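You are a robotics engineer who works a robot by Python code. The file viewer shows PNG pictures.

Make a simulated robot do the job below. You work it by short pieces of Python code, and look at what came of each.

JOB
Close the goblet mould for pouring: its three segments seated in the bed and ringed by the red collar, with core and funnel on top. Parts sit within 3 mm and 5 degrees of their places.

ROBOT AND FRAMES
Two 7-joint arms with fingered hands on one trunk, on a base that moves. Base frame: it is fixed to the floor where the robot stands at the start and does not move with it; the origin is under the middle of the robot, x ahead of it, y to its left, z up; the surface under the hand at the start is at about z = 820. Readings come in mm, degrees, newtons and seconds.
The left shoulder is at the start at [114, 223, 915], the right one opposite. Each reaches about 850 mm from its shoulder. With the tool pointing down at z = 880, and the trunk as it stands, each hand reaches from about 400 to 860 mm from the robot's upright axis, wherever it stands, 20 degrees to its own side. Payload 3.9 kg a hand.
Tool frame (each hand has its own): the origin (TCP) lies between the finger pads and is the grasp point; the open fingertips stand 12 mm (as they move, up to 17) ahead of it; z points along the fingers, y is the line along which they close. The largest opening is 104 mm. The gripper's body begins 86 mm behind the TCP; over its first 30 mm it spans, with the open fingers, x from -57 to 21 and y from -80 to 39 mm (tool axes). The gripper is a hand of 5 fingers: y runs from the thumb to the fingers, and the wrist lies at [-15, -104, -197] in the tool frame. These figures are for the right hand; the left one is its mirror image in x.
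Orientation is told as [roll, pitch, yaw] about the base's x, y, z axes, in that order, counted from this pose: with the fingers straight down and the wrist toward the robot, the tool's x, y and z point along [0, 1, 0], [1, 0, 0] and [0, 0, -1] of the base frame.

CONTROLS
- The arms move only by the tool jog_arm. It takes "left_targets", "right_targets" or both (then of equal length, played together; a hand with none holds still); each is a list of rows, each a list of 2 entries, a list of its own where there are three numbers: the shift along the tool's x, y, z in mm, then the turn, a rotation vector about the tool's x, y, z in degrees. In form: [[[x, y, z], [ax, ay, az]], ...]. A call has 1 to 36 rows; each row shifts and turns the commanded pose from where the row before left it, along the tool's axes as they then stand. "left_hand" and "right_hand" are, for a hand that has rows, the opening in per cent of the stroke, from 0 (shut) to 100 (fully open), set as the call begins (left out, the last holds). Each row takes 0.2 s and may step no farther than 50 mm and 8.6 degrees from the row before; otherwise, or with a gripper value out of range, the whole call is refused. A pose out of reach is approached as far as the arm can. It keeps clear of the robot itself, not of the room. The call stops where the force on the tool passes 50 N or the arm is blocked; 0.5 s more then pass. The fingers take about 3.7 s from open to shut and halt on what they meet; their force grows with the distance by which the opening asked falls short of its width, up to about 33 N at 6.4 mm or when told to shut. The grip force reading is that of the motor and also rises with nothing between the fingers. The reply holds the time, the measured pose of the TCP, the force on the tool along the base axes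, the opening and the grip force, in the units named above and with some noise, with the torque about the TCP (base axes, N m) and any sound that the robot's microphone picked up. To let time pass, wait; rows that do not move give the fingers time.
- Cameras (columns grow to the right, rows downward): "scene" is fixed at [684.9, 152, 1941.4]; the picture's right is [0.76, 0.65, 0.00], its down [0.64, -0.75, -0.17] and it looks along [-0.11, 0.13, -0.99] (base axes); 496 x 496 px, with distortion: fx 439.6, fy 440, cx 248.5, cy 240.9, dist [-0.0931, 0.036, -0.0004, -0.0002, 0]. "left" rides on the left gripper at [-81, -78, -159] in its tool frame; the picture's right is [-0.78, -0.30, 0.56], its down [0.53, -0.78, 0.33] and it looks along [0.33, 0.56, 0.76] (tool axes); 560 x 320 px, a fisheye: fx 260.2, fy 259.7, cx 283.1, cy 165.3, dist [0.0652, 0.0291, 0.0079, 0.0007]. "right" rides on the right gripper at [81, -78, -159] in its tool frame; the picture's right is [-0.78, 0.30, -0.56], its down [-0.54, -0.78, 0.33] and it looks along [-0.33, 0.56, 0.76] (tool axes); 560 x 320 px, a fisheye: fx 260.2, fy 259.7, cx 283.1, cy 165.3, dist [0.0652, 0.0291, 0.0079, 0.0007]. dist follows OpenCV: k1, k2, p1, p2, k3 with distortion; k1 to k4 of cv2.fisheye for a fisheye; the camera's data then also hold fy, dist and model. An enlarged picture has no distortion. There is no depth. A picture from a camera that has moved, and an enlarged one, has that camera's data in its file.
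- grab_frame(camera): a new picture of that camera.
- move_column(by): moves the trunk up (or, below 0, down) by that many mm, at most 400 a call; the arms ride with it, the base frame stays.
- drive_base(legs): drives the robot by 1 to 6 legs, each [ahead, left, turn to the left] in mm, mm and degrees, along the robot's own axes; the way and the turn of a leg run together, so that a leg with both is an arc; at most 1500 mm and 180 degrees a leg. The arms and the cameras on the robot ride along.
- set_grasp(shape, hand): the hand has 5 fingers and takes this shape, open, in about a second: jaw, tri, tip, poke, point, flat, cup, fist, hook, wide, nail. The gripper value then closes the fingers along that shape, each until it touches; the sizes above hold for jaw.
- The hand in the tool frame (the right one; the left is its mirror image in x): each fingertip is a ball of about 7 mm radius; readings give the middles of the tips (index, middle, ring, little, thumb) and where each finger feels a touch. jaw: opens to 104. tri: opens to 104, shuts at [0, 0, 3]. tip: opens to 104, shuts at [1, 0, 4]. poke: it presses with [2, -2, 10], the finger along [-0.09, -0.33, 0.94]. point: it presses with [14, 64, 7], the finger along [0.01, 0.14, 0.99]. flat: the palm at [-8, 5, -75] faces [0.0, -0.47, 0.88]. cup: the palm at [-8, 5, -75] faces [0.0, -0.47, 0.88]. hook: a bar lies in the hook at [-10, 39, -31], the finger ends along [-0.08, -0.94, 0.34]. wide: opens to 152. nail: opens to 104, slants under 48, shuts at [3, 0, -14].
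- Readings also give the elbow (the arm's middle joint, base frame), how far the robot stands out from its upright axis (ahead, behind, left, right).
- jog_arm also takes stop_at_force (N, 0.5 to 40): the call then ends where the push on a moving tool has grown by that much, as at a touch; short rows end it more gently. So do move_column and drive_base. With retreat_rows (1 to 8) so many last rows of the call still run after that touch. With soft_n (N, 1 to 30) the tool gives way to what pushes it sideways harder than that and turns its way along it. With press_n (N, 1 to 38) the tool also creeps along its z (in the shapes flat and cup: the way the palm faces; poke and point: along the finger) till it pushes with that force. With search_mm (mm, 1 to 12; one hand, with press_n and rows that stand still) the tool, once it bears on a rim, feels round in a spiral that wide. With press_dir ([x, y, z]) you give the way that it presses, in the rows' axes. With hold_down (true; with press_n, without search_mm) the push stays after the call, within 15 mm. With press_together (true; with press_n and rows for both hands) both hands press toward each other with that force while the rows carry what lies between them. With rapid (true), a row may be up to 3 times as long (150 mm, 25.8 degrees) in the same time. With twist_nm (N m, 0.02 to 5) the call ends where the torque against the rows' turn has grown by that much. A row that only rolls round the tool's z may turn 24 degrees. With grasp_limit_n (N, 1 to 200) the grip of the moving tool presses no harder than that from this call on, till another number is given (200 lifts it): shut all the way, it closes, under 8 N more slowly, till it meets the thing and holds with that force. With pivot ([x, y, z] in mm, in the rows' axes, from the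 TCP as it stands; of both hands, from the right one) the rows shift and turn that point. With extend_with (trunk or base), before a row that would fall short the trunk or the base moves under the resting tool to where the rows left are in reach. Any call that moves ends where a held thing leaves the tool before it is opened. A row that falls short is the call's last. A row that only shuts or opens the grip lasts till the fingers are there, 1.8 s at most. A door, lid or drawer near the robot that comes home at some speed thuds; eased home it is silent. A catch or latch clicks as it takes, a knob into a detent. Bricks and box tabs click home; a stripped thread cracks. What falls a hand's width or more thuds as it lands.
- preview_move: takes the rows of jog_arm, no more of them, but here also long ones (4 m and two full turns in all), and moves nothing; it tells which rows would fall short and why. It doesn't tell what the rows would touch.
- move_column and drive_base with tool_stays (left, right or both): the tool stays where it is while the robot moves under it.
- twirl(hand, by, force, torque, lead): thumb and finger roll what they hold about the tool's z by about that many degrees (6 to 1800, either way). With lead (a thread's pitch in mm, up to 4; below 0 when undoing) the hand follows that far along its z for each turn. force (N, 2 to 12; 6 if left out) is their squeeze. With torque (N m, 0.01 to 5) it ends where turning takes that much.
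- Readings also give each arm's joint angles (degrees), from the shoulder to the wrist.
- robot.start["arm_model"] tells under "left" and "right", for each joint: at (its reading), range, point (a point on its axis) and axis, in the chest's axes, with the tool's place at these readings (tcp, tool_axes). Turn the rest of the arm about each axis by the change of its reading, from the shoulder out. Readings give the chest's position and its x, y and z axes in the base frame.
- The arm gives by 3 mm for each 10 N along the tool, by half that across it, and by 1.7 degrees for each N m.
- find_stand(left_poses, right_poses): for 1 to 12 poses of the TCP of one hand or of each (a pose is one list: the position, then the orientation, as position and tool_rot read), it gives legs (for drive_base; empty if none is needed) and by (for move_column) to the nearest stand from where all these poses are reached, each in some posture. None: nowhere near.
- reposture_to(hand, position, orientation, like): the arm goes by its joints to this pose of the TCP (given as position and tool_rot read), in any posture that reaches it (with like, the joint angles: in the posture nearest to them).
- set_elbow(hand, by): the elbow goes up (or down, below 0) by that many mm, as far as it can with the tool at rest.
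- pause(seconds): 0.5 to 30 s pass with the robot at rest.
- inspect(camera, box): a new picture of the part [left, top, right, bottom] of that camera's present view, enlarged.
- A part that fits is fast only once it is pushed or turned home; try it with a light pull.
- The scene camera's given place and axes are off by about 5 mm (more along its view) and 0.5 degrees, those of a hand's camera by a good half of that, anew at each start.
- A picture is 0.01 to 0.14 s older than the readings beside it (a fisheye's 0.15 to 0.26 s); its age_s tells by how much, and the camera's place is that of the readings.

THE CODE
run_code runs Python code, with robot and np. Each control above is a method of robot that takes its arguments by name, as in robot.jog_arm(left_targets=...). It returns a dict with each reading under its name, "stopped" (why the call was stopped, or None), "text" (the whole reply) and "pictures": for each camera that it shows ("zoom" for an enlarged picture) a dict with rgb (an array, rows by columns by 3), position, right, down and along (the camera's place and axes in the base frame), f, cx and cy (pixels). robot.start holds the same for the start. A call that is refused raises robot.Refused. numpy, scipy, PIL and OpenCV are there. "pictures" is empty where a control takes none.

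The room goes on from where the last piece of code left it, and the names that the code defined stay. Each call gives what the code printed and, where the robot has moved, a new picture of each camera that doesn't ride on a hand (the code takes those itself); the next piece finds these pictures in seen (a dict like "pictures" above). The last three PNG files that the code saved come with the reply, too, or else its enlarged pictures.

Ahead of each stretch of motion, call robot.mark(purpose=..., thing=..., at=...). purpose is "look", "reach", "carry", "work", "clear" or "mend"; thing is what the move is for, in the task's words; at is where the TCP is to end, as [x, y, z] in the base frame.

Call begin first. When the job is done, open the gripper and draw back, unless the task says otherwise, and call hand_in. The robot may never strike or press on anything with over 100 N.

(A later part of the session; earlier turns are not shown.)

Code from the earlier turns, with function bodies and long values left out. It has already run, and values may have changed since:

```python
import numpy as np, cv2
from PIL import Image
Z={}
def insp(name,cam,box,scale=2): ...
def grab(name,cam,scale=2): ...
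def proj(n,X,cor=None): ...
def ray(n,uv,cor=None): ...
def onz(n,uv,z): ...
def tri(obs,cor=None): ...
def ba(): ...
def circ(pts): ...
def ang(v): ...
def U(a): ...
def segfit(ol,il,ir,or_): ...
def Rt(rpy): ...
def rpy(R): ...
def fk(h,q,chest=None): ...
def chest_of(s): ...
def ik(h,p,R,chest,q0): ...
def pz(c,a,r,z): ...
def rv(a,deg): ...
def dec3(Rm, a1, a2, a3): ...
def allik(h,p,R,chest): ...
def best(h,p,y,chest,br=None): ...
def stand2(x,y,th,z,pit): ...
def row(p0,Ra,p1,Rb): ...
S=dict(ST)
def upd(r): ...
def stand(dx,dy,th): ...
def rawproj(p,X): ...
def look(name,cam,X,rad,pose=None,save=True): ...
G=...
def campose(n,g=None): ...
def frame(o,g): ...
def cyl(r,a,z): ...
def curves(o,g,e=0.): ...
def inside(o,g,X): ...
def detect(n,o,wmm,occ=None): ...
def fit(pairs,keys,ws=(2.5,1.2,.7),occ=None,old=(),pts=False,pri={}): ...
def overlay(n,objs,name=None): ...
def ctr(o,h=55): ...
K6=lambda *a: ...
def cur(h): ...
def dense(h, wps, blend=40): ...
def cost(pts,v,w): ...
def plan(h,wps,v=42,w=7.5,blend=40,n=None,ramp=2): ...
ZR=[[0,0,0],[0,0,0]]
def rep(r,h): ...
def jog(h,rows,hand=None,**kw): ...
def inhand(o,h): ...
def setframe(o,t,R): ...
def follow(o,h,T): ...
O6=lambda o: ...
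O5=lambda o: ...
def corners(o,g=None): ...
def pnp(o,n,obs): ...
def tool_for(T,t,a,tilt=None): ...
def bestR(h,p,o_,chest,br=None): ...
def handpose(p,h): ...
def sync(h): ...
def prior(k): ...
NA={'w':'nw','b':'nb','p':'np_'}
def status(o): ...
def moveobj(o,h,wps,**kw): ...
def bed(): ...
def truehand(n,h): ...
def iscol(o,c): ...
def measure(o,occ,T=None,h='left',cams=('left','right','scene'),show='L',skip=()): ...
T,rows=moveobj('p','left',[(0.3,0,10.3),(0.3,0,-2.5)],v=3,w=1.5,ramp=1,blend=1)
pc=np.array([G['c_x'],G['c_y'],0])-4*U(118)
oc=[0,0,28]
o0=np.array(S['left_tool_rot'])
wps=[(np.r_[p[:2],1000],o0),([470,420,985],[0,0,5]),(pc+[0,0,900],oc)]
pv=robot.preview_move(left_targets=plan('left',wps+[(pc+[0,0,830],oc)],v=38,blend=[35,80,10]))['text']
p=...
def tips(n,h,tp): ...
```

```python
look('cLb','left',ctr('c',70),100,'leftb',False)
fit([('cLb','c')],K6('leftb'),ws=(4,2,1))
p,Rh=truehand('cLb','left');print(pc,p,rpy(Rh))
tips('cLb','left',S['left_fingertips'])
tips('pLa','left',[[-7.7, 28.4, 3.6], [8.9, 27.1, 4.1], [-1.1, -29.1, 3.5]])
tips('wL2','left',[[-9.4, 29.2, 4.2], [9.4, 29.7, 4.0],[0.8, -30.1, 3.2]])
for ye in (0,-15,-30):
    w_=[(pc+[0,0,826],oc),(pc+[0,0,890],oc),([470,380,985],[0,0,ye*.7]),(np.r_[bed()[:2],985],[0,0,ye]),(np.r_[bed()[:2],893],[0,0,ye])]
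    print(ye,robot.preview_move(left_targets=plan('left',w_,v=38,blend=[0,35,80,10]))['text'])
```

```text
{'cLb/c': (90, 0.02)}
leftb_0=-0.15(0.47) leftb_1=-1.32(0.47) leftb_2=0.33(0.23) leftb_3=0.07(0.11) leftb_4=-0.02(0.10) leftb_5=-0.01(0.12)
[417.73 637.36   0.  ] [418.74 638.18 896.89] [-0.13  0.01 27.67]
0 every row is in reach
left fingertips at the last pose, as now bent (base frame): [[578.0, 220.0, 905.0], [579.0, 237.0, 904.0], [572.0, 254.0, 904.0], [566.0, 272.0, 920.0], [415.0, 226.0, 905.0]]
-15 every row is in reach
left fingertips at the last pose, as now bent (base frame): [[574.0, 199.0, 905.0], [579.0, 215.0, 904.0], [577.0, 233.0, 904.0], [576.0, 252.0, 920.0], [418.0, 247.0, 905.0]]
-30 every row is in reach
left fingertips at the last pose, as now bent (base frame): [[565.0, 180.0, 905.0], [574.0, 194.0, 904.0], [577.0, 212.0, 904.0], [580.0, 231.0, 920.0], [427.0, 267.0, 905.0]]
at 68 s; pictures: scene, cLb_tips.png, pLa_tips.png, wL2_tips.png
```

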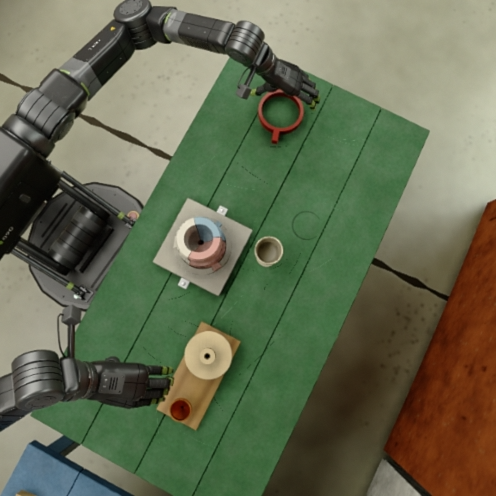

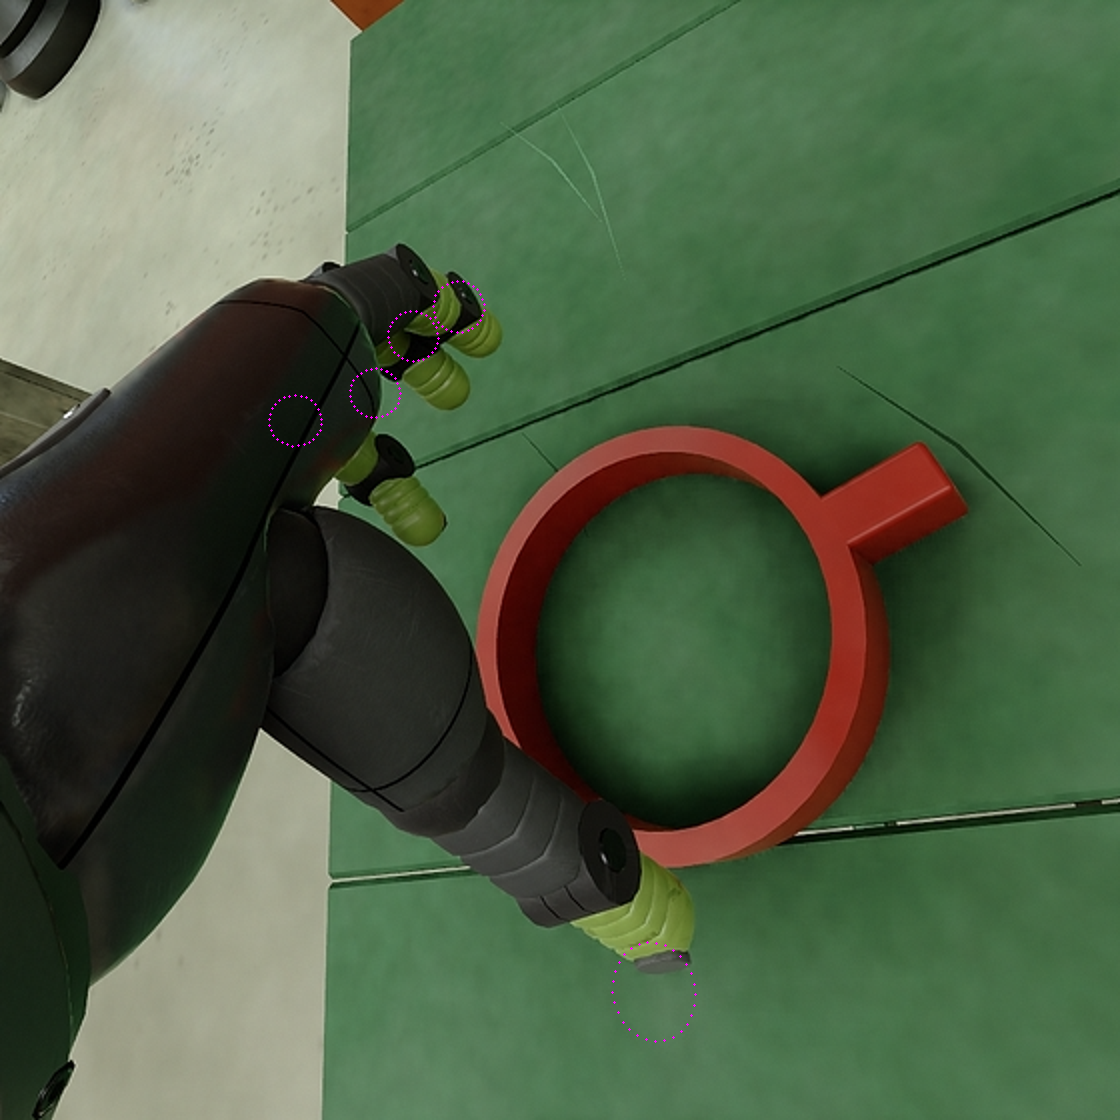

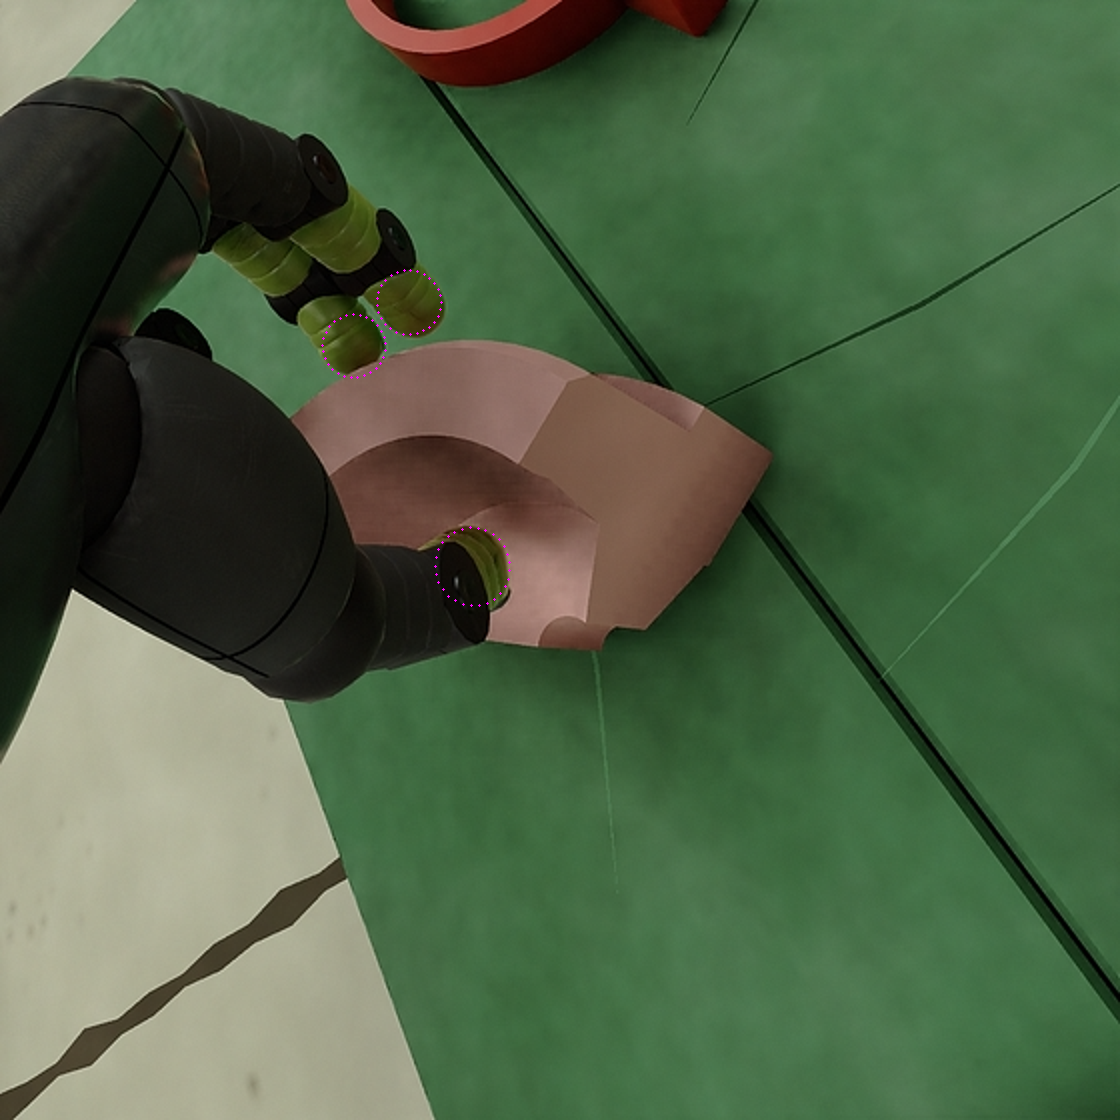

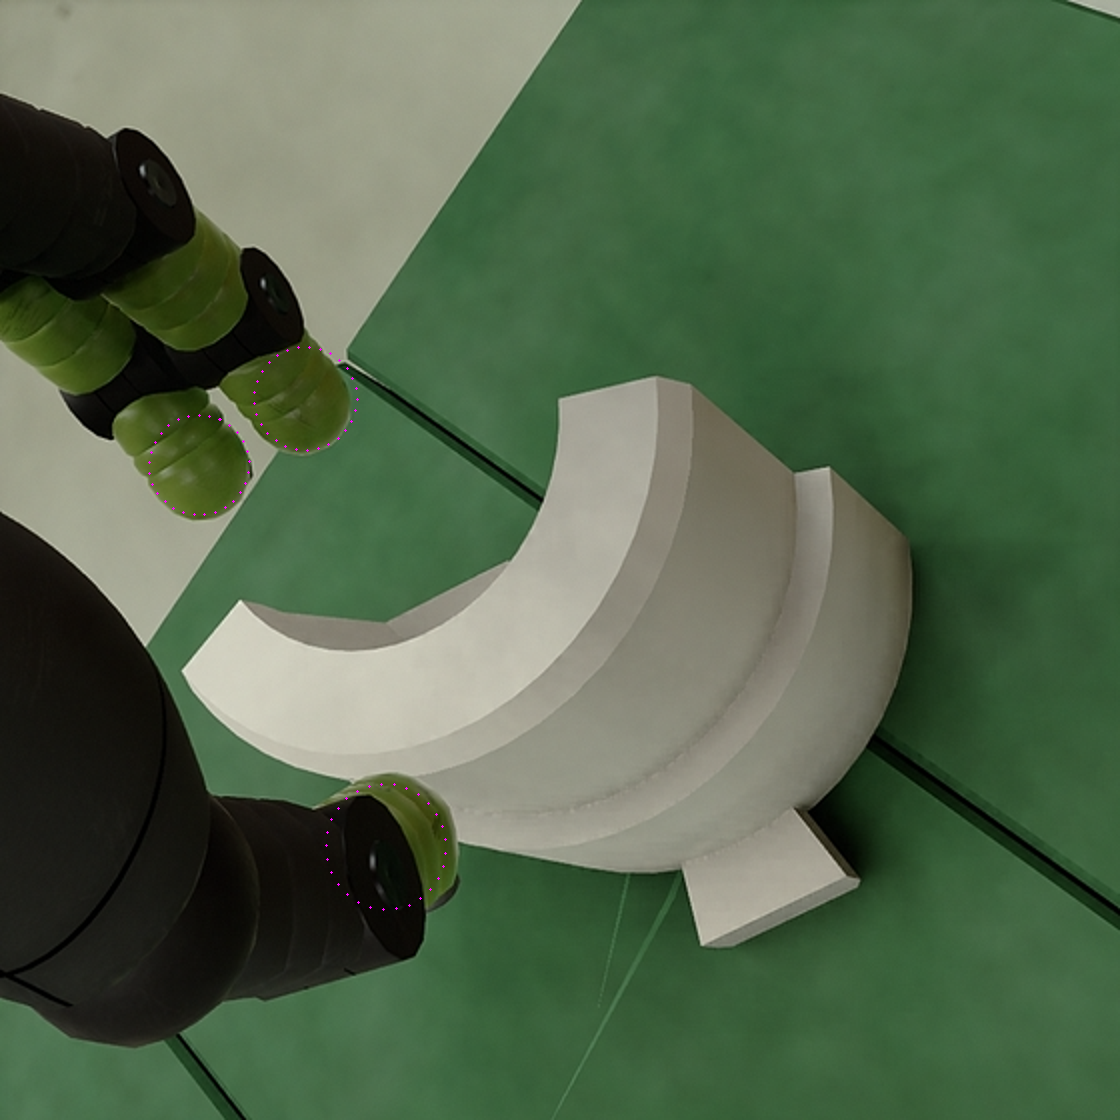

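```python
S['left_position']=p
jog('left',plan('left',[(pc+[0,0,828],oc)],v=18)+[ZR],hand=93)
look('cLc','left',ctr('c',15),105,'leftc',False)
fit([('cLc','c')],K6('leftc'),ws=(4,2,1))
p,Rh=truehand('cLc','left');print(pc,p,rpy(Rh),Rh.T@(ctr('c',11)-p))
tips('cLc','left',S['left_fingertips'])
```

```text
stopped: None
left_position: [418.0, 636.3, 826.6]
left_tool_rot: [-0.2, 0.1, 28.3]
left_ft_force: [-0.8, -0.5, 0.0]
left_wrist_torque: [0.01, -0.03, -0.02]
left_grip_width: 140.8
left_grasp_force: 0.0
left_shape: wide
left_fingertips: [[-5.9, 76.9, -9.9], [10.7, 77.7, -8.7], [28.3, 78.5, -13.5], [44.4, 74.5, -33.3], [0.8, -79.1, -10.4]]
left_joint angles: [-12.9, 73.3, 32.9, 93.2, 64.2, -65.2, 17.6]
left_elbow: [30.9, 516.5, 976.1]
left joints allow a turn about the tool's z of: [40.0, -160.0]
chest position: [65.6, -20.0, 1064.5]
{'cLc/c': (61, 0.04)}
leftc_0=-0.76(0.38) leftc_1=-0.67(0.39) leftc_2=-1.51(0.37) leftc_3=0.05(0.11) leftc_4=-0.07(0.11) leftc_5=-0.00(0.12)
[417.73 637.36   0.  ] [417.69 637.99 829.19] [-0.18  0.13 28.28] [ 3.41 -0.25 -4.74]
at 69 s; pictures: scene, cLc_tips.png
```

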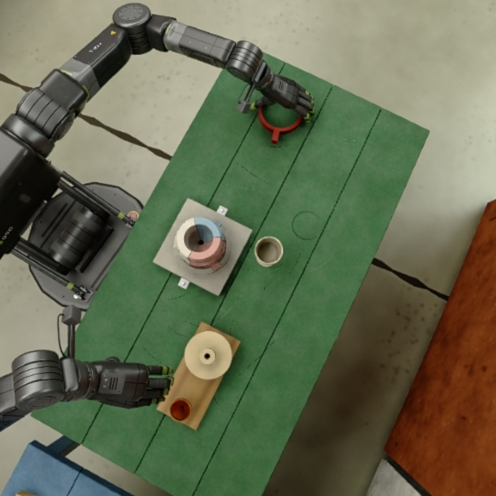

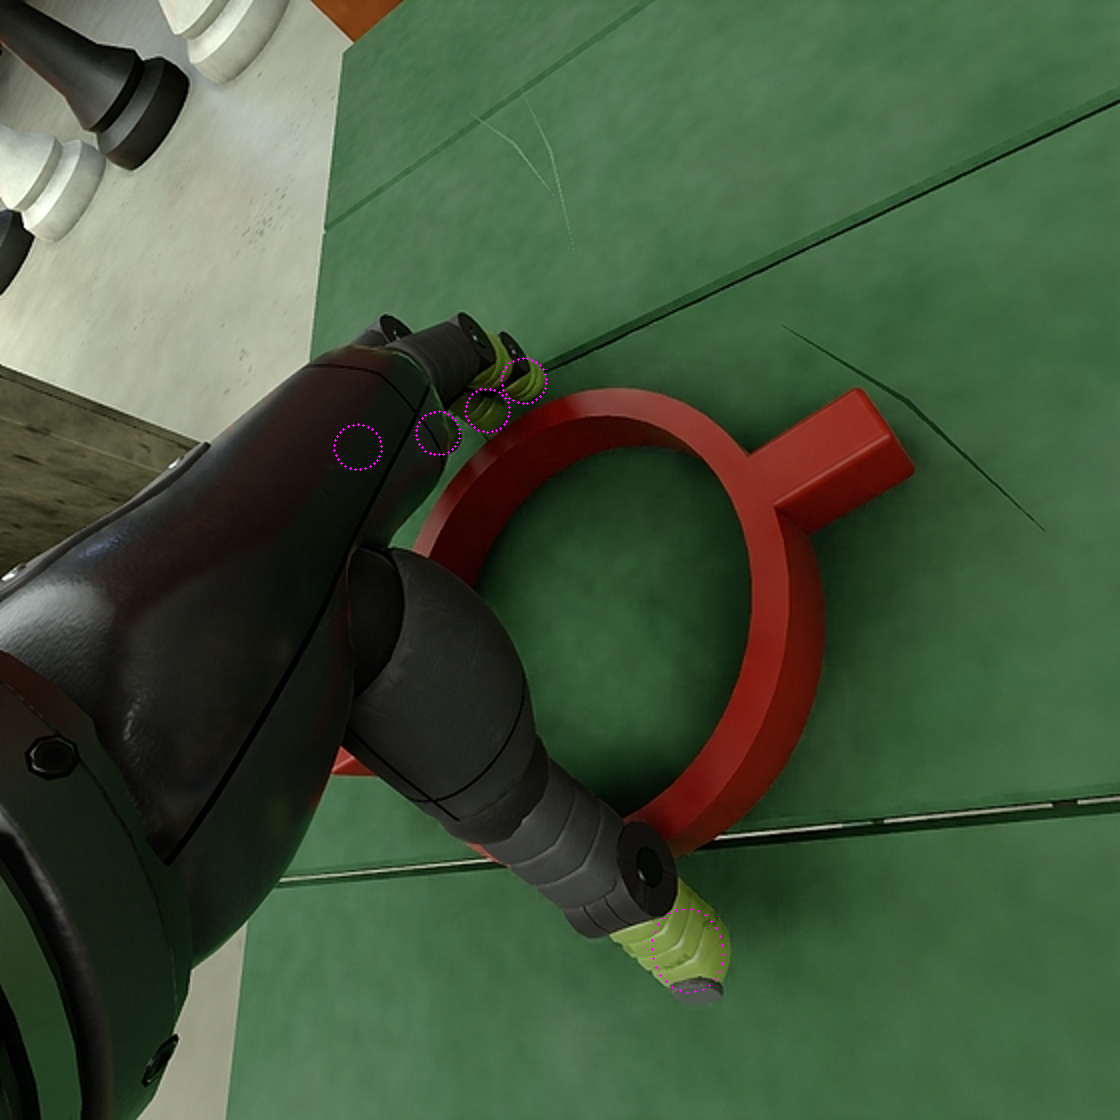

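```python
jog('left',[[[0,0,-3.5],[0,0,0]]]+[ZR]*5,hand=0,grasp_limit_n=16)
look('cLd','left',ctr('c',15),105,'leftd',False)
fit([('cLd','c')],K6('leftd'),ws=(4,2,1))
p,Rh=truehand('cLd','left');print(pc,p,rpy(Rh),Rh.T@(ctr('c',11)-p))
tips('cLd','left',S['left_fingertips'])
look('cSd','scene',ctr('c',15),105)
```

```text
stopped: None
left_position: [417.7, 637.9, 832.7]
left_tool_rot: [-0.1, -0.1, 28.3]
left_ft_force: [-0.1, 0.7, 2.0]
left_mean force: [-0.15, -0.15, 0.76]
left_wrist_torque: [0.06, -0.03, 0.01]
left_grip_width: 118.8
left_grasp_force: 16.2
left_shape: wide
left_fingertips: [[-5.9, 66.6, -1.6], [10.9, 66.3, -0.3], [27.4, 62.0, -1.1], [43.0, 58.3, -19.5], [-1.1, -66.0, -2.6]]
left_touch: [[-6.4, 60.2, -11.9], [10.1, 60.6, -0.1], [24.4, 56.3, -4.3], -, [0.8, -60.4, -12.2]]
left_joint angles: [-12.9, 73.2, 33.7, 93.4, 64.3, -65.8, 17.3]
left_elbow: [30.9, 516.5, 976.1]
left joints allow a turn about the tool's z of: [40.0, -160.0]
chest position: [65.1, -20.3, 1064.5]
{'cLd/c': (57, 0.04)}
leftd_0=-0.18(0.37) leftd_1=-0.00(0.39) leftd_2=0.84(0.29) leftd_3=0.00(0.11) leftd_4=0.01(0.11) leftd_5=-0.00(0.12)
[417.73 637.36   0.  ] [416.58 638.46 831.99] [-0.07 -0.02 28.14] [ 2.48  0.51 -1.93]
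at 71 s; pictures: scene, cLd_tips.png, cSd.png
```

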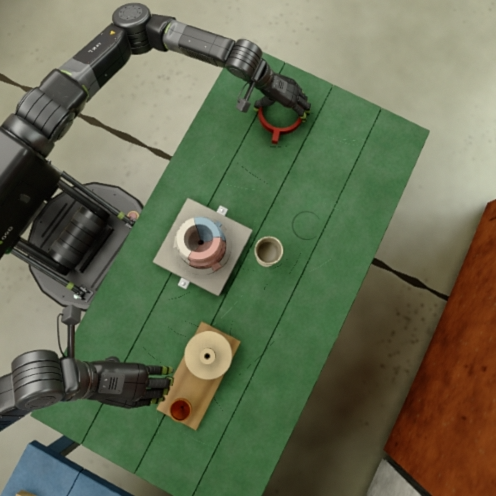

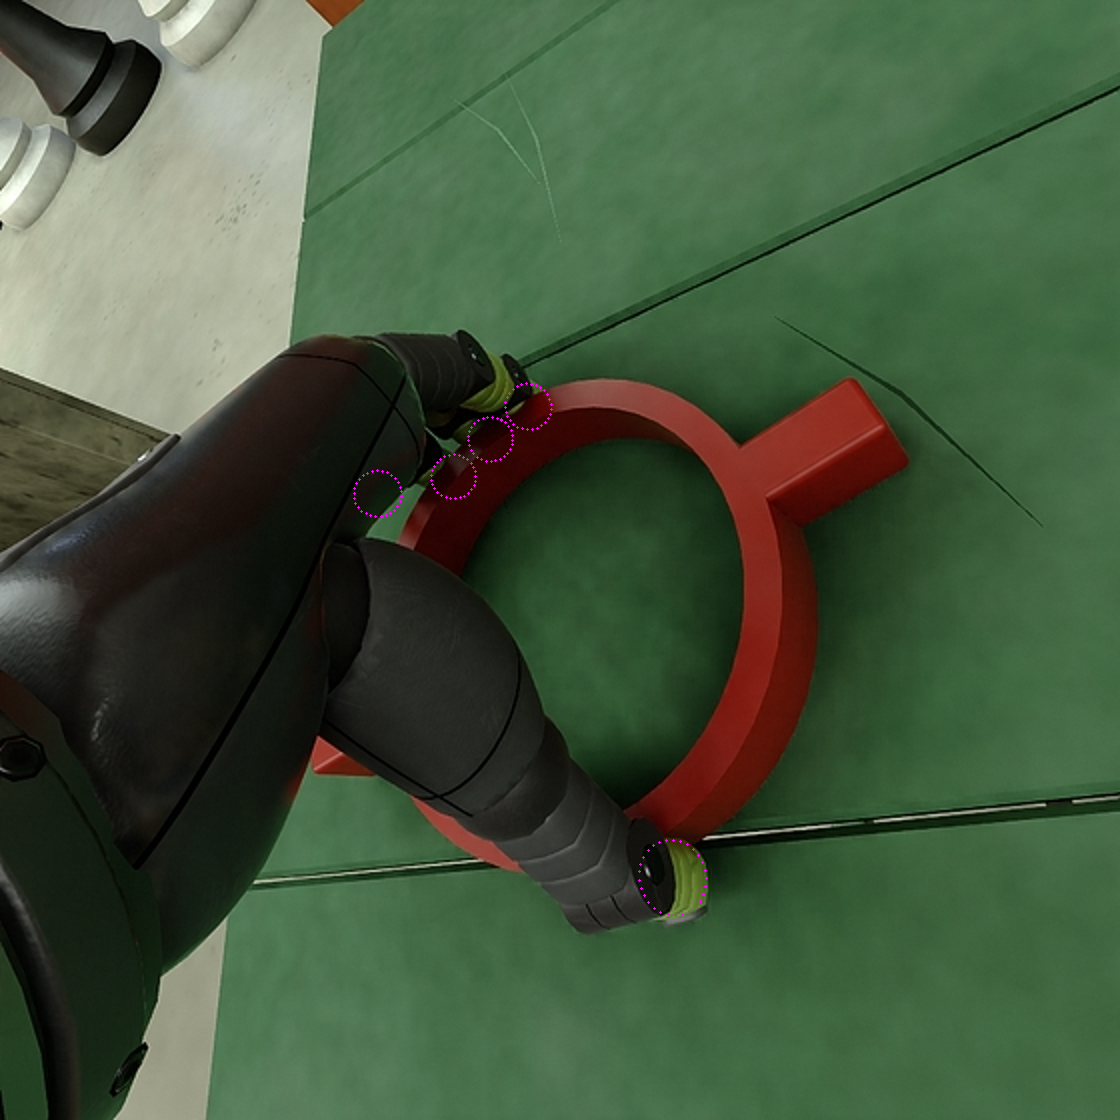

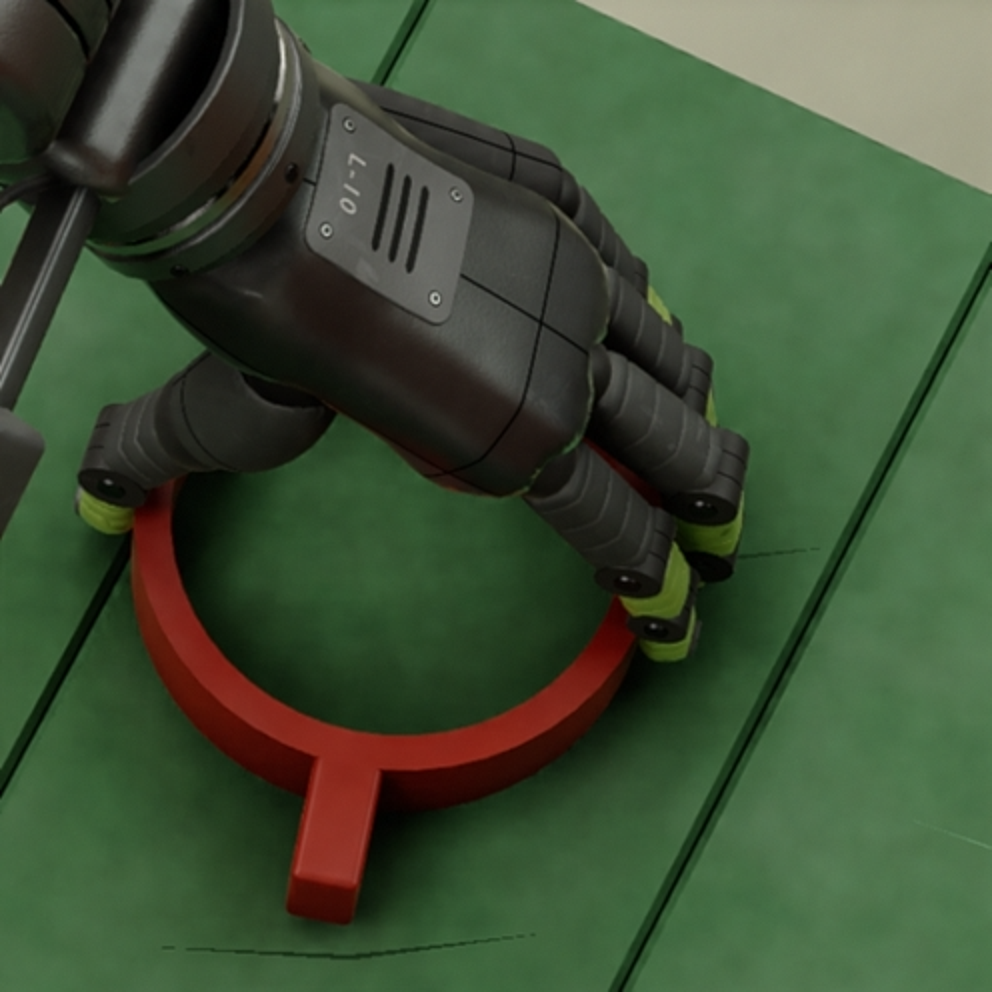

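```python
for nm,a_,b_ in (('IP',(107,488),(650,873)),('MCP',(245,410),(450,715)),('PIP',(627,580),(474,355))):
    print(nm,Rh.T@(tri(dict(cSd=a_,cLd=b_))-p))
G['nc']=0.;NA['c']='nc'
G['c_a']=0.
T=inhand('c','left')
pe,oe=tool_for(T,bed()+[0,0,G['H']+16],-46);print(pe,oe)
p,_=cur('left');o0=np.array(S['left_tool_rot'])
rows=plan('left',[(p+[0,0,70],o0),(pe+[-25,130,22],oe+[0,0,8]),(pe+[0,0,18],oe),(pe,oe)],v=32,w=7,blend=[45,70,18],ramp=3)
pv=robot.preview_move(left_targets=rows)['text'];print(len(rows),pv)
if pv.startswith('every'):
    robot.mark(purpose='carry',thing='red collar',at=list(map(float,pe-[0,0,71])))
    jog('left',rows);measure('c','wbp',T,show='LRS')
```

```text
IP [ -7.8  -65.84 -22.14]
MCP [ -4.8  -37.12 -65.33]
PIP [-16.19  53.96 -42.76]
[495.77 223.24 972.25] [ -0.1  -0.1 -17.7]
19 every row is in reach
left fingertips at the last pose, as now bent (base frame): [[557.0, 196.0, 971.0], [561.0, 212.0, 968.0], [562.0, 230.0, 970.0], [563.0, 245.0, 989.0], [432.0, 241.0, 972.0]]
stopped: None
left_position: [493.4, 223.0, 970.2]
left_tool_rot: [-0.1, 0.2, -17.8]
left_ft_force: [0.6, 0.1, -2.2]
left_wrist_torque: [0.02, 0.02, 0.03]
left_grip_width: 116.7
left_grasp_force: 16.0
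left_shape: wide
left_fingertips: [[-5.5, 65.9, -1.7], [9.9, 65.1, 1.4], [26.8, 61.5, -0.4], [43.6, 57.2, -19.8], [-0.1, -66.6, -1.7]]
left_touch: [[-5.6, 60.6, -10.8], [9.7, 61.6, 1.3], [25.9, 55.4, -4.1], -, [-0.5, -59.5, -10.3]]
left_joint angles: [-25.1, 126.7, 44.2, 122.0, 94.3, -47.0, 40.1]
left_elbow: [181.0, 474.2, 1222.9]
left joints allow a turn about the tool's z of: [140.0, -90.0]
chest position: [67.2, -21.1, 1065.9]
{'cL19/B': (44, 0.05), 'cR19/B': (62, 0.05), 'cL19/w': (58, 0.04), 'cL19/b': (16, 0.11), 'cL19/p': (44, 0.03), 'cR19/w': (49, 0.03), 'cR19/b': (35, 0.02), 'cR19/p': (58, 0.05), 'cS19/w': (42, 0.06), 'cS19/p': (40, 0.08), 'cL19/c': (60, 0.09), 'cR19/c': (37, 0.07), 'cS19/c': (38, 0.07)}
c_x=494.74(0.13) c_y=224.95(0.12) c_dz=136.85(0.21) c_tx=-1.37(0.24) c_ty=-0.17(0.23) w_x=496.53(0.09) w_y=225.94(0.08) w_a=-147.32(0.10) b_x=497.05(0.22) b_y=227.24(0.14) b_a=94.16(0.27) p_x=496.68(0.09) p_y=227.56(0.10) p_a=-17.43(0.12) left19_0=-1.30(0.27) left19_1=-0.02(0.31) left19_2=-1.01(0.25) left19_3=0.06(0.07) left19_4=0.10(0.07) left19_5=-0.04(0.06) right19_0=-0.29(0.34) right19_1=0.01(0.50) right19_2=0.61(0.39) right19_3=0.02(0.06) right19_4=-0.05(0.05) right19_5=0.01(0.06)
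w radial 0.48 tang 0.54 up -0.03 yaw -0.46 | lean radial -0.01 tang -0.01
b radial 0.57 tang -0.45 up 0.03 yaw 1.05 | lean radial -0.02 tang -0.06
p radial -0.22 tang 0.89 up 0.11 yaw -0.55 | lean radial 0.08 tang 0.01
c radial -1.90 tang -1.70 up 120.75 yaw -46.10 | lean radial -0.17 tang 1.37
at 75 s; pictures: scene, cL19_ov.png, cR19_ov.png, cS19_ov.png
```

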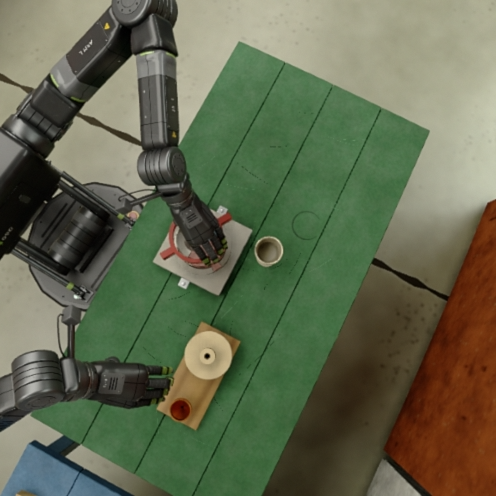

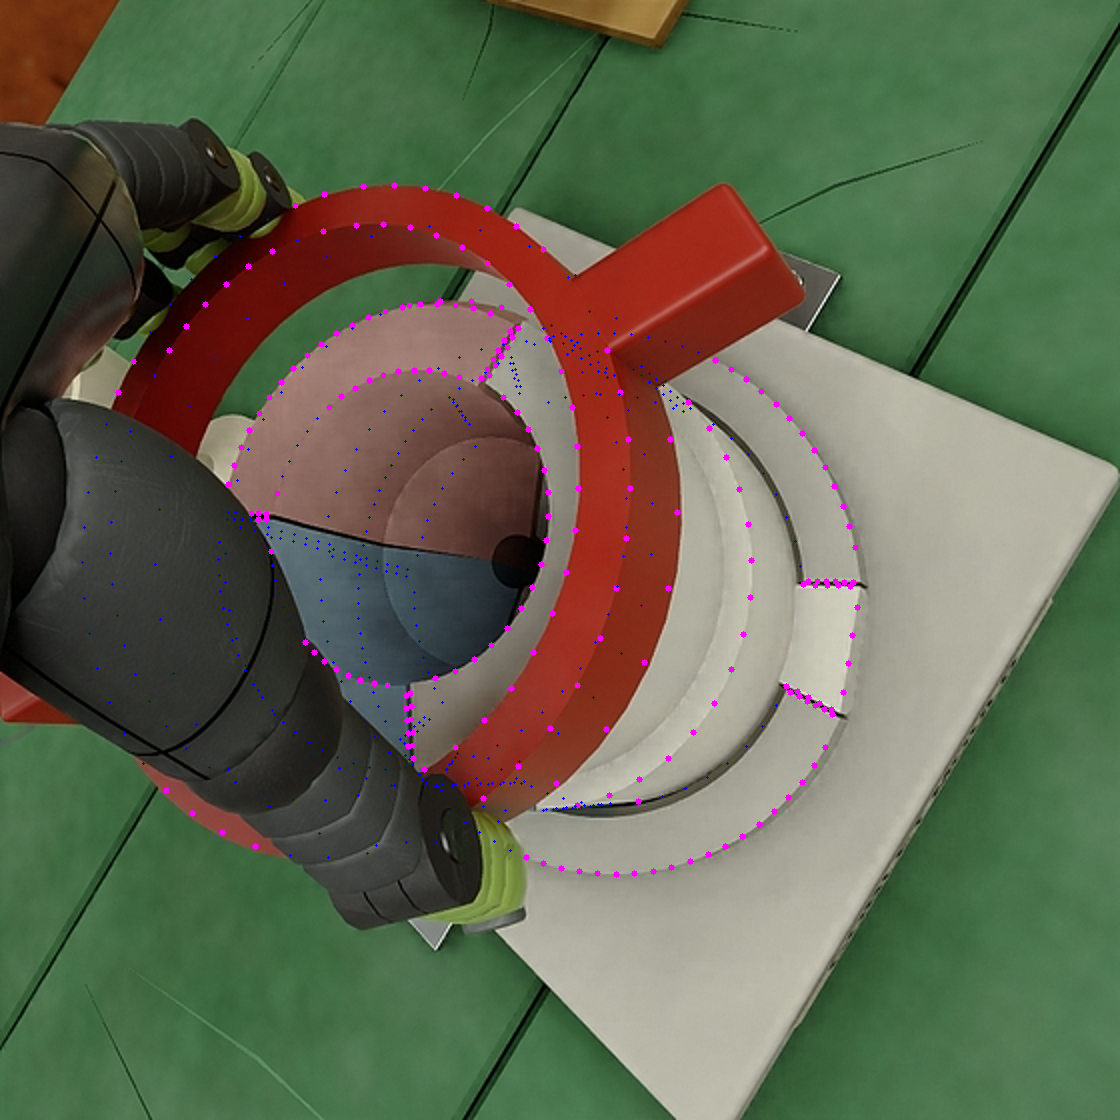

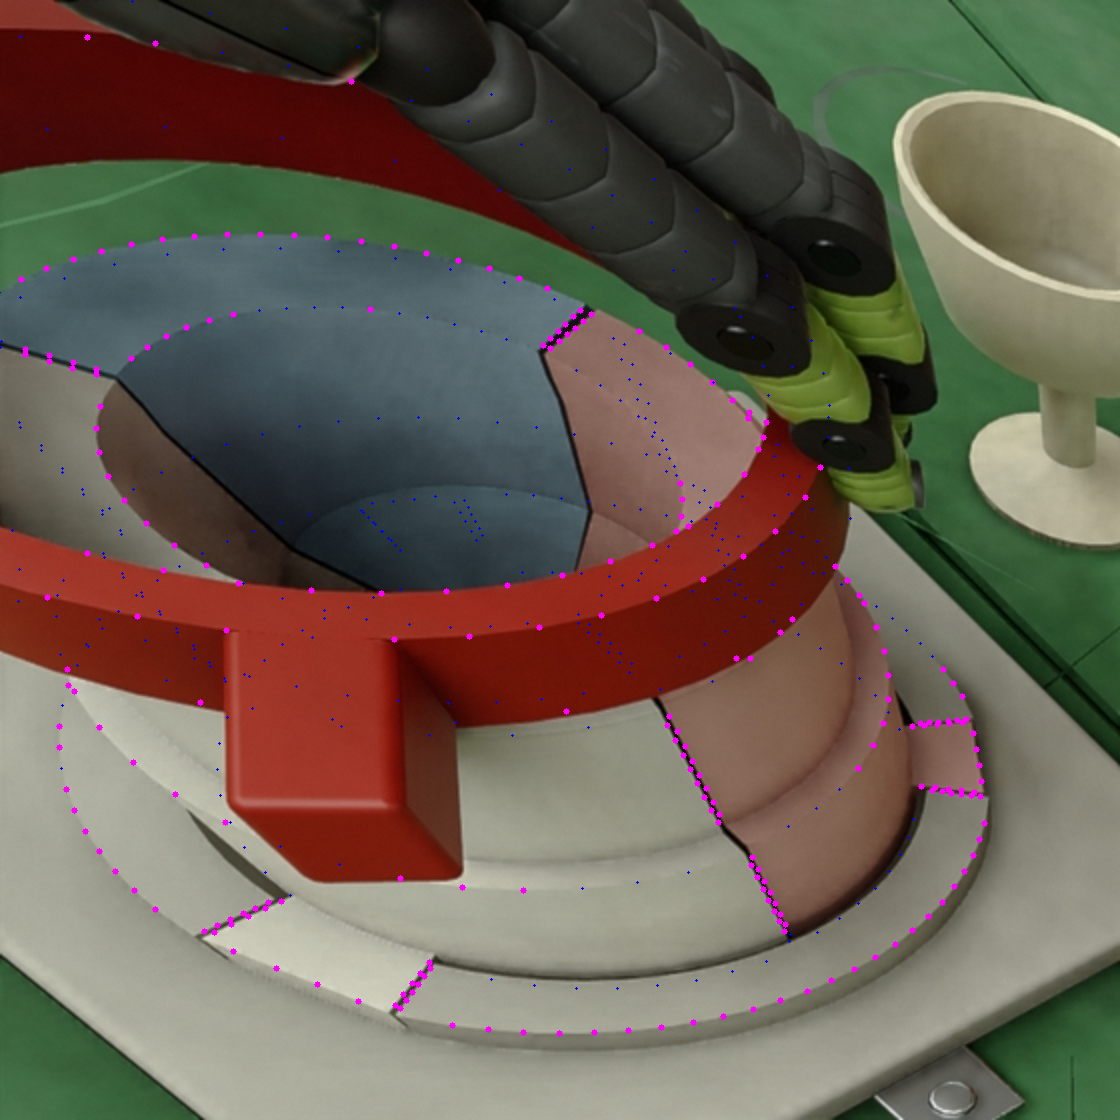

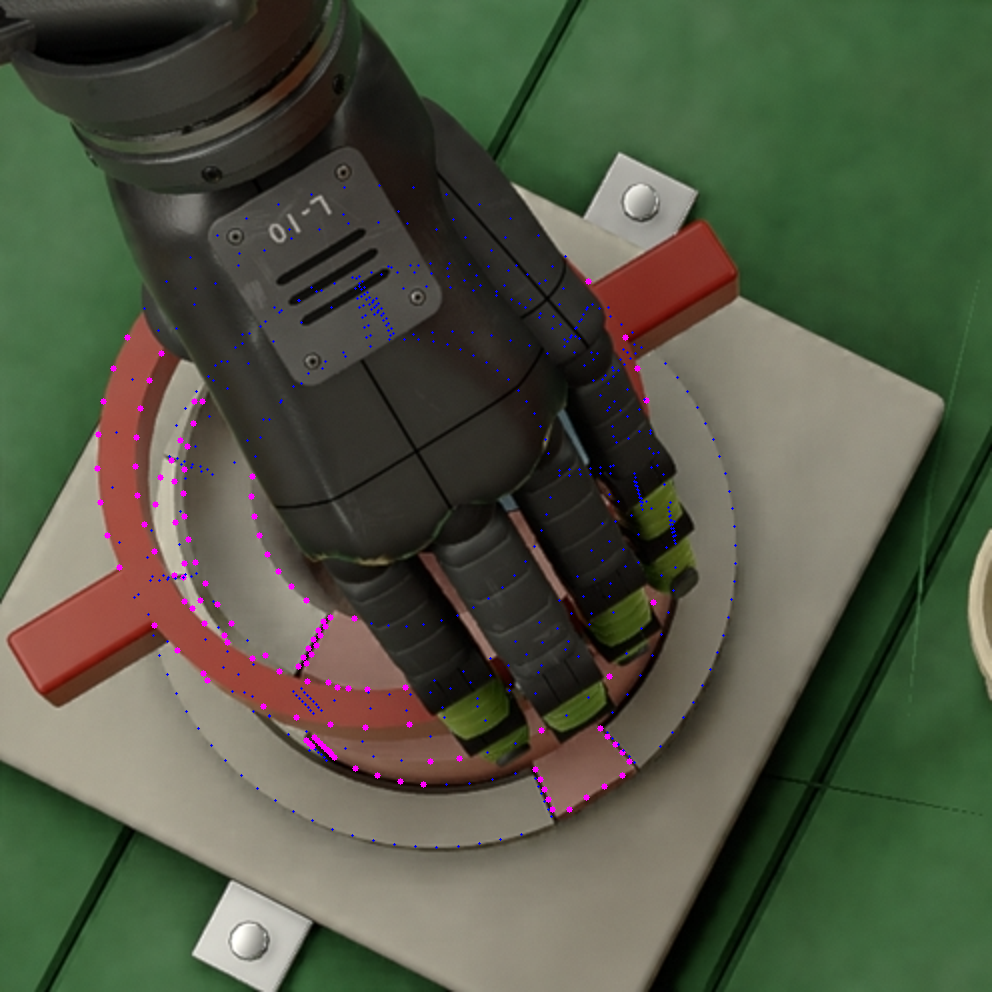

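```python
T=inhand('c','left');ca=G['c_a']
rows=plan('left',[tool_for(T,bed()+[0,0,110],ca),tool_for(T,bed()+[0,0,68],ca)],v=5,w=1.5,ramp=1,blend=3)
jog('left',rows+[ZR],stop_at_force=9);measure('c','wbp',T,show='LR')
```

```text
stopped: None
left_position: [497.1, 224.3, 917.6]
left_tool_rot: [1.2, 0.6, -17.7]
left_ft_force: [0.0, -0.5, -1.9]
left_wrist_torque: [-0.03, 0.03, 0.02]
left_grip_width: 115.2
left_grasp_force: 16.4
left_shape: wide
left_fingertips: [[-6.3, 65.7, -1.1], [9.9, 65.1, 1.4], [26.8, 61.5, -0.4], [43.6, 57.2, -19.8], [-0.3, -67.4, -1.6]]
left_touch: [[-5.6, 60.5, -11.2], [10.4, 59.8, 1.1], [25.8, 55.4, -3.2], -, [0.9, -60.3, -11.2]]
left_joint angles: [-30.5, 128.2, 40.3, 124.0, 82.7, -41.9, 47.8]
left_elbow: [198.6, 468.3, 1212.7]
left joints allow a turn about the tool's z of: [140.0, -90.0]
chest position: [67.2, -21.3, 1065.9]
{'cL20/B': (37, 0.07), 'cR20/B': (59, 0.06), 'cL20/w': (64, 0.05), 'cL20/p': (32, 0.06), 'cR20/w': (63, 0.06), 'cR20/b': (10, 0.02), 'cR20/p': (44, 0.05), 'cS20/w': (30, 0.05), 'cS20/b': (1, 0.04), 'cS20/p': (31, 0.07), 'cL20/c': (32, 0.11), 'cR20/c': (38, 0.08), 'cS20/c': (31, 0.07)}
c_x=498.01(0.18) c_y=226.68(0.14) c_dz=83.72(0.31) c_tx=-0.36(0.32) c_ty=0.19(0.35) w_x=497.30(0.09) w_y=226.70(0.09) w_a=-147.13(0.12) b_x=496.95(0.63) b_y=227.10(0.36) b_a=94.37(1.06) p_x=496.66(0.13) p_y=227.57(0.13) p_a=-17.61(0.19) left20_0=-1.38(0.26) left20_1=-0.24(0.32) left20_2=-1.28(0.26) left20_3=0.03(0.09) left20_4=-0.05(0.08) left20_5=-0.04(0.07) right20_0=-0.35(0.39) right20_1=-0.10(0.46) right20_2=0.34(0.42) right20_3=0.00(0.06) right20_4=-0.05(0.06) right20_5=0.02(0.07)
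w radial -0.58 tang 0.32 up -0.03 yaw -0.26 | lean radial -0.01 tang -0.01
b radial 0.43 tang -0.34 up 0.03 yaw 1.25 | lean radial -0.02 tang -0.06
p radial -0.24 tang 0.89 up 0.11 yaw -0.73 | lean radial 0.08 tang 0.01
c radial 1.38 tang 0.03 up 67.62 yaw -46.01 | lean radial 0.19 tang 0.36
at 78 s; pictures: scene, cL20_ov.png, cR20_ov.png
```

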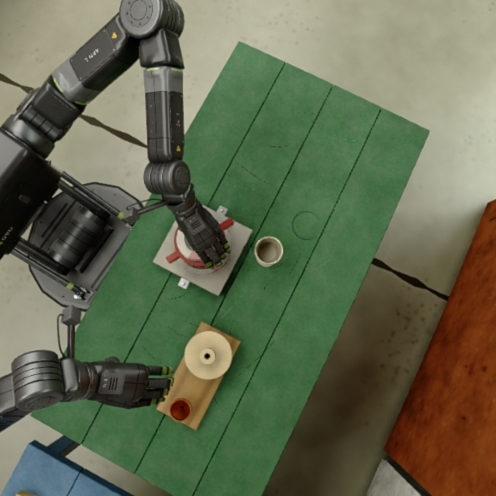

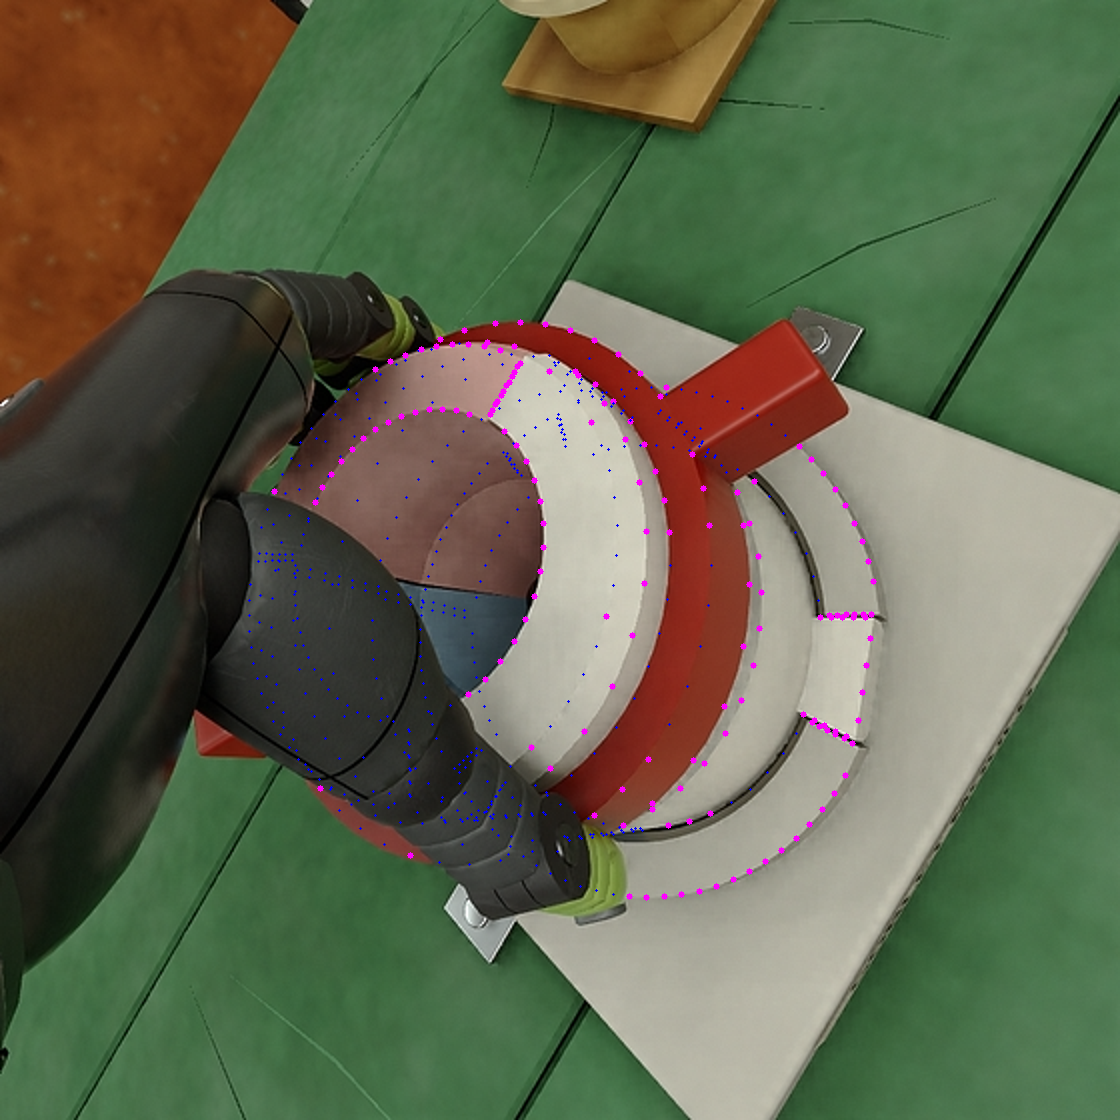

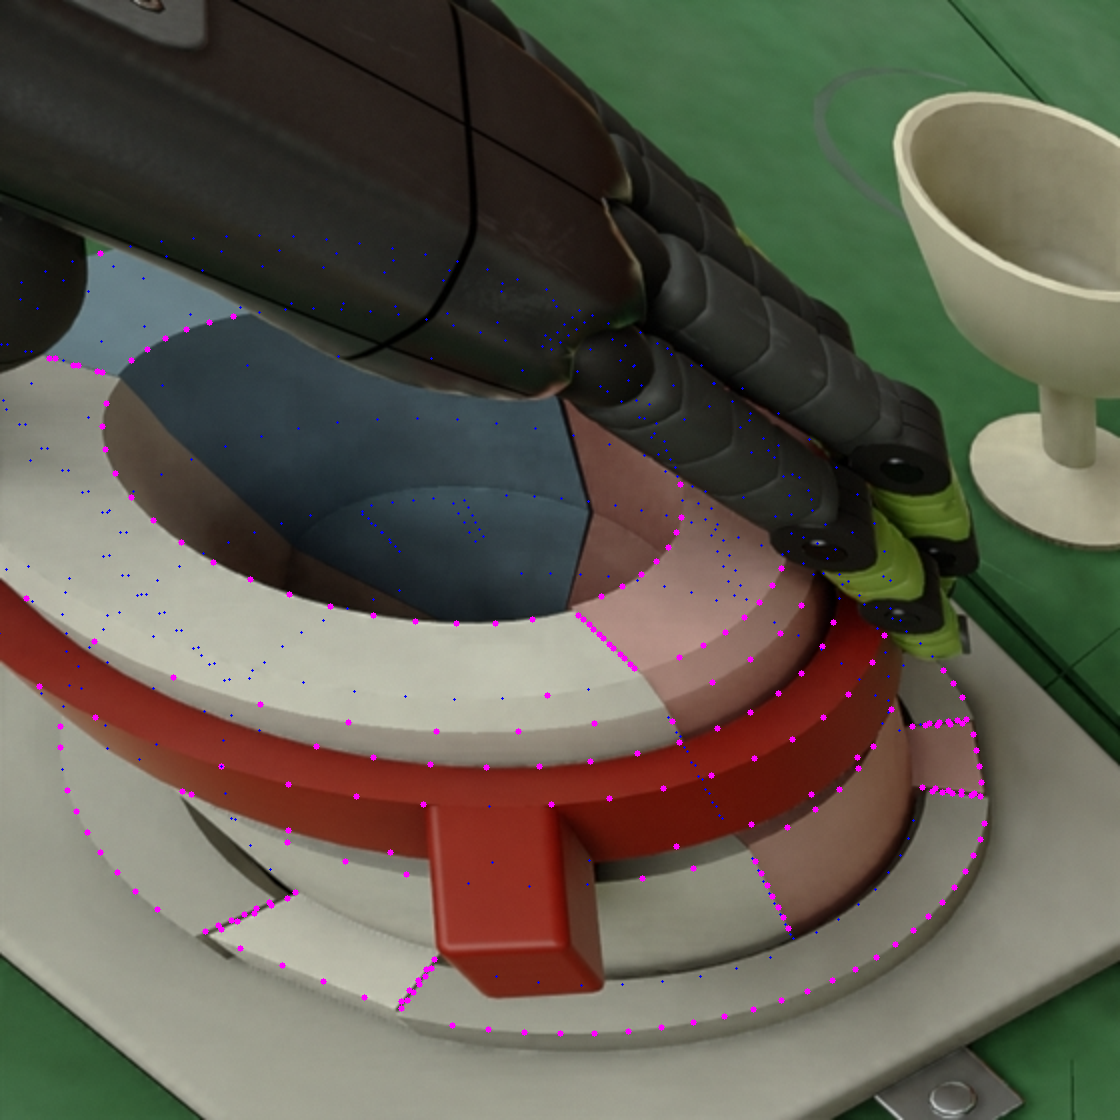

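```python
T=inhand('c','left');ca=G['c_a']
rows=plan('left',[tool_for(T,bed()+[0.5,0.2,65],ca),tool_for(T,bed()+[0.4,0.2,51],ca)],v=2.5,w=1.5,ramp=1,blend=1)
jog('left',rows+[ZR],stop_at_force=5);measure('c','wbp',T,show='LR')
```

```text
stopped: stopped in row 6 (left hand): the force on the tool changed by as much as was asked; the commanded pose now lies on the row's line, as far along as the tool got
left_position: [495.3, 223.5, 909.8]
left_tool_rot: [1.5, 0.4, -17.7]
left_ft_force: [-1.9, -0.8, -0.7]
left_wrist_torque: [0.01, 0.0, 0.0]
left_grip_width: 115.5
left_grasp_force: 16.3
left_shape: wide
left_fingertips: [[-6.3, 65.7, -1.1], [9.9, 65.1, 1.4], [26.8, 61.5, -0.4], [43.6, 57.2, -19.8], [0.3, -67.5, -1.4]]
left_touch: [[-6.8, 59.8, -11.2], [10.5, 60.6, 0.8], [26.0, 56.0, -2.9], -, [-0.5, -59.6, -11.3]]
left_joint angles: [-31.1, 128.4, 39.7, 124.8, 79.9, -41.3, 49.9]
left_elbow: [200.5, 468.2, 1215.2]
left joints allow a turn about the tool's z of: [140.0, -90.0]
chest position: [66.9, -21.3, 1065.9]
stopped in row 6 (left hand): the force on the tool changed by as much as was asked; the commanded pose now lies on the row's line, as far along as the tool got
{'cL21/B': (35, 0.07), 'cR21/B': (54, 0.06), 'cL21/w': (53, 0.07), 'cL21/b': (8, 0.14), 'cL21/p': (28, 0.04), 'cR21/w': (60, 0.1), 'cR21/b': (4, 0.02), 'cR21/p': (37, 0.06), 'cS21/w': (29, 0.06), 'cS21/b': (3, 0.04), 'cS21/p': (30, 0.07), 'cL21/c': (35, 0.24), 'cR21/c': (43, 0.12), 'cS21/c': (32, 0.13)}
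c_x=496.70(0.20) c_y=226.78(0.18) c_dz=75.17(0.41) c_tx=0.29(0.46) c_ty=0.68(0.41) w_x=497.74(0.11) w_y=226.51(0.10) w_a=-147.45(0.13) b_x=496.55(0.53) b_y=227.11(0.30) b_a=94.36(4.86) p_x=496.90(0.14) p_y=227.62(0.13) p_a=-17.53(0.19) left21_0=-1.81(0.27) left21_1=0.64(0.32) left21_2=0.25(0.25) left21_3=-0.00(0.09) left21_4=-0.02(0.08) left21_5=-0.04(0.07) right21_0=-0.49(0.42) right21_1=0.32(0.47) right21_2=0.81(0.44) right21_3=0.07(0.06) right21_4=-0.01(0.06) right21_5=0.03(0.07)
w radial -0.85 tang 0.72 up -0.03 yaw -0.59 | lean radial -0.01 tang -0.01
b radial 0.47 tang 0.06 up 0.03 yaw 1.24 | lean radial -0.02 tang -0.06
p radial -0.02 tang 1.00 up 0.11 yaw -0.66 | lean radial 0.08 tang 0.01
c radial 0.06 tang 0.13 up 59.07 yaw -46.01 | lean radial 0.68 tang -0.29
at 80 s; pictures: scene, cL21_ov.png, cR21_ov.png
```

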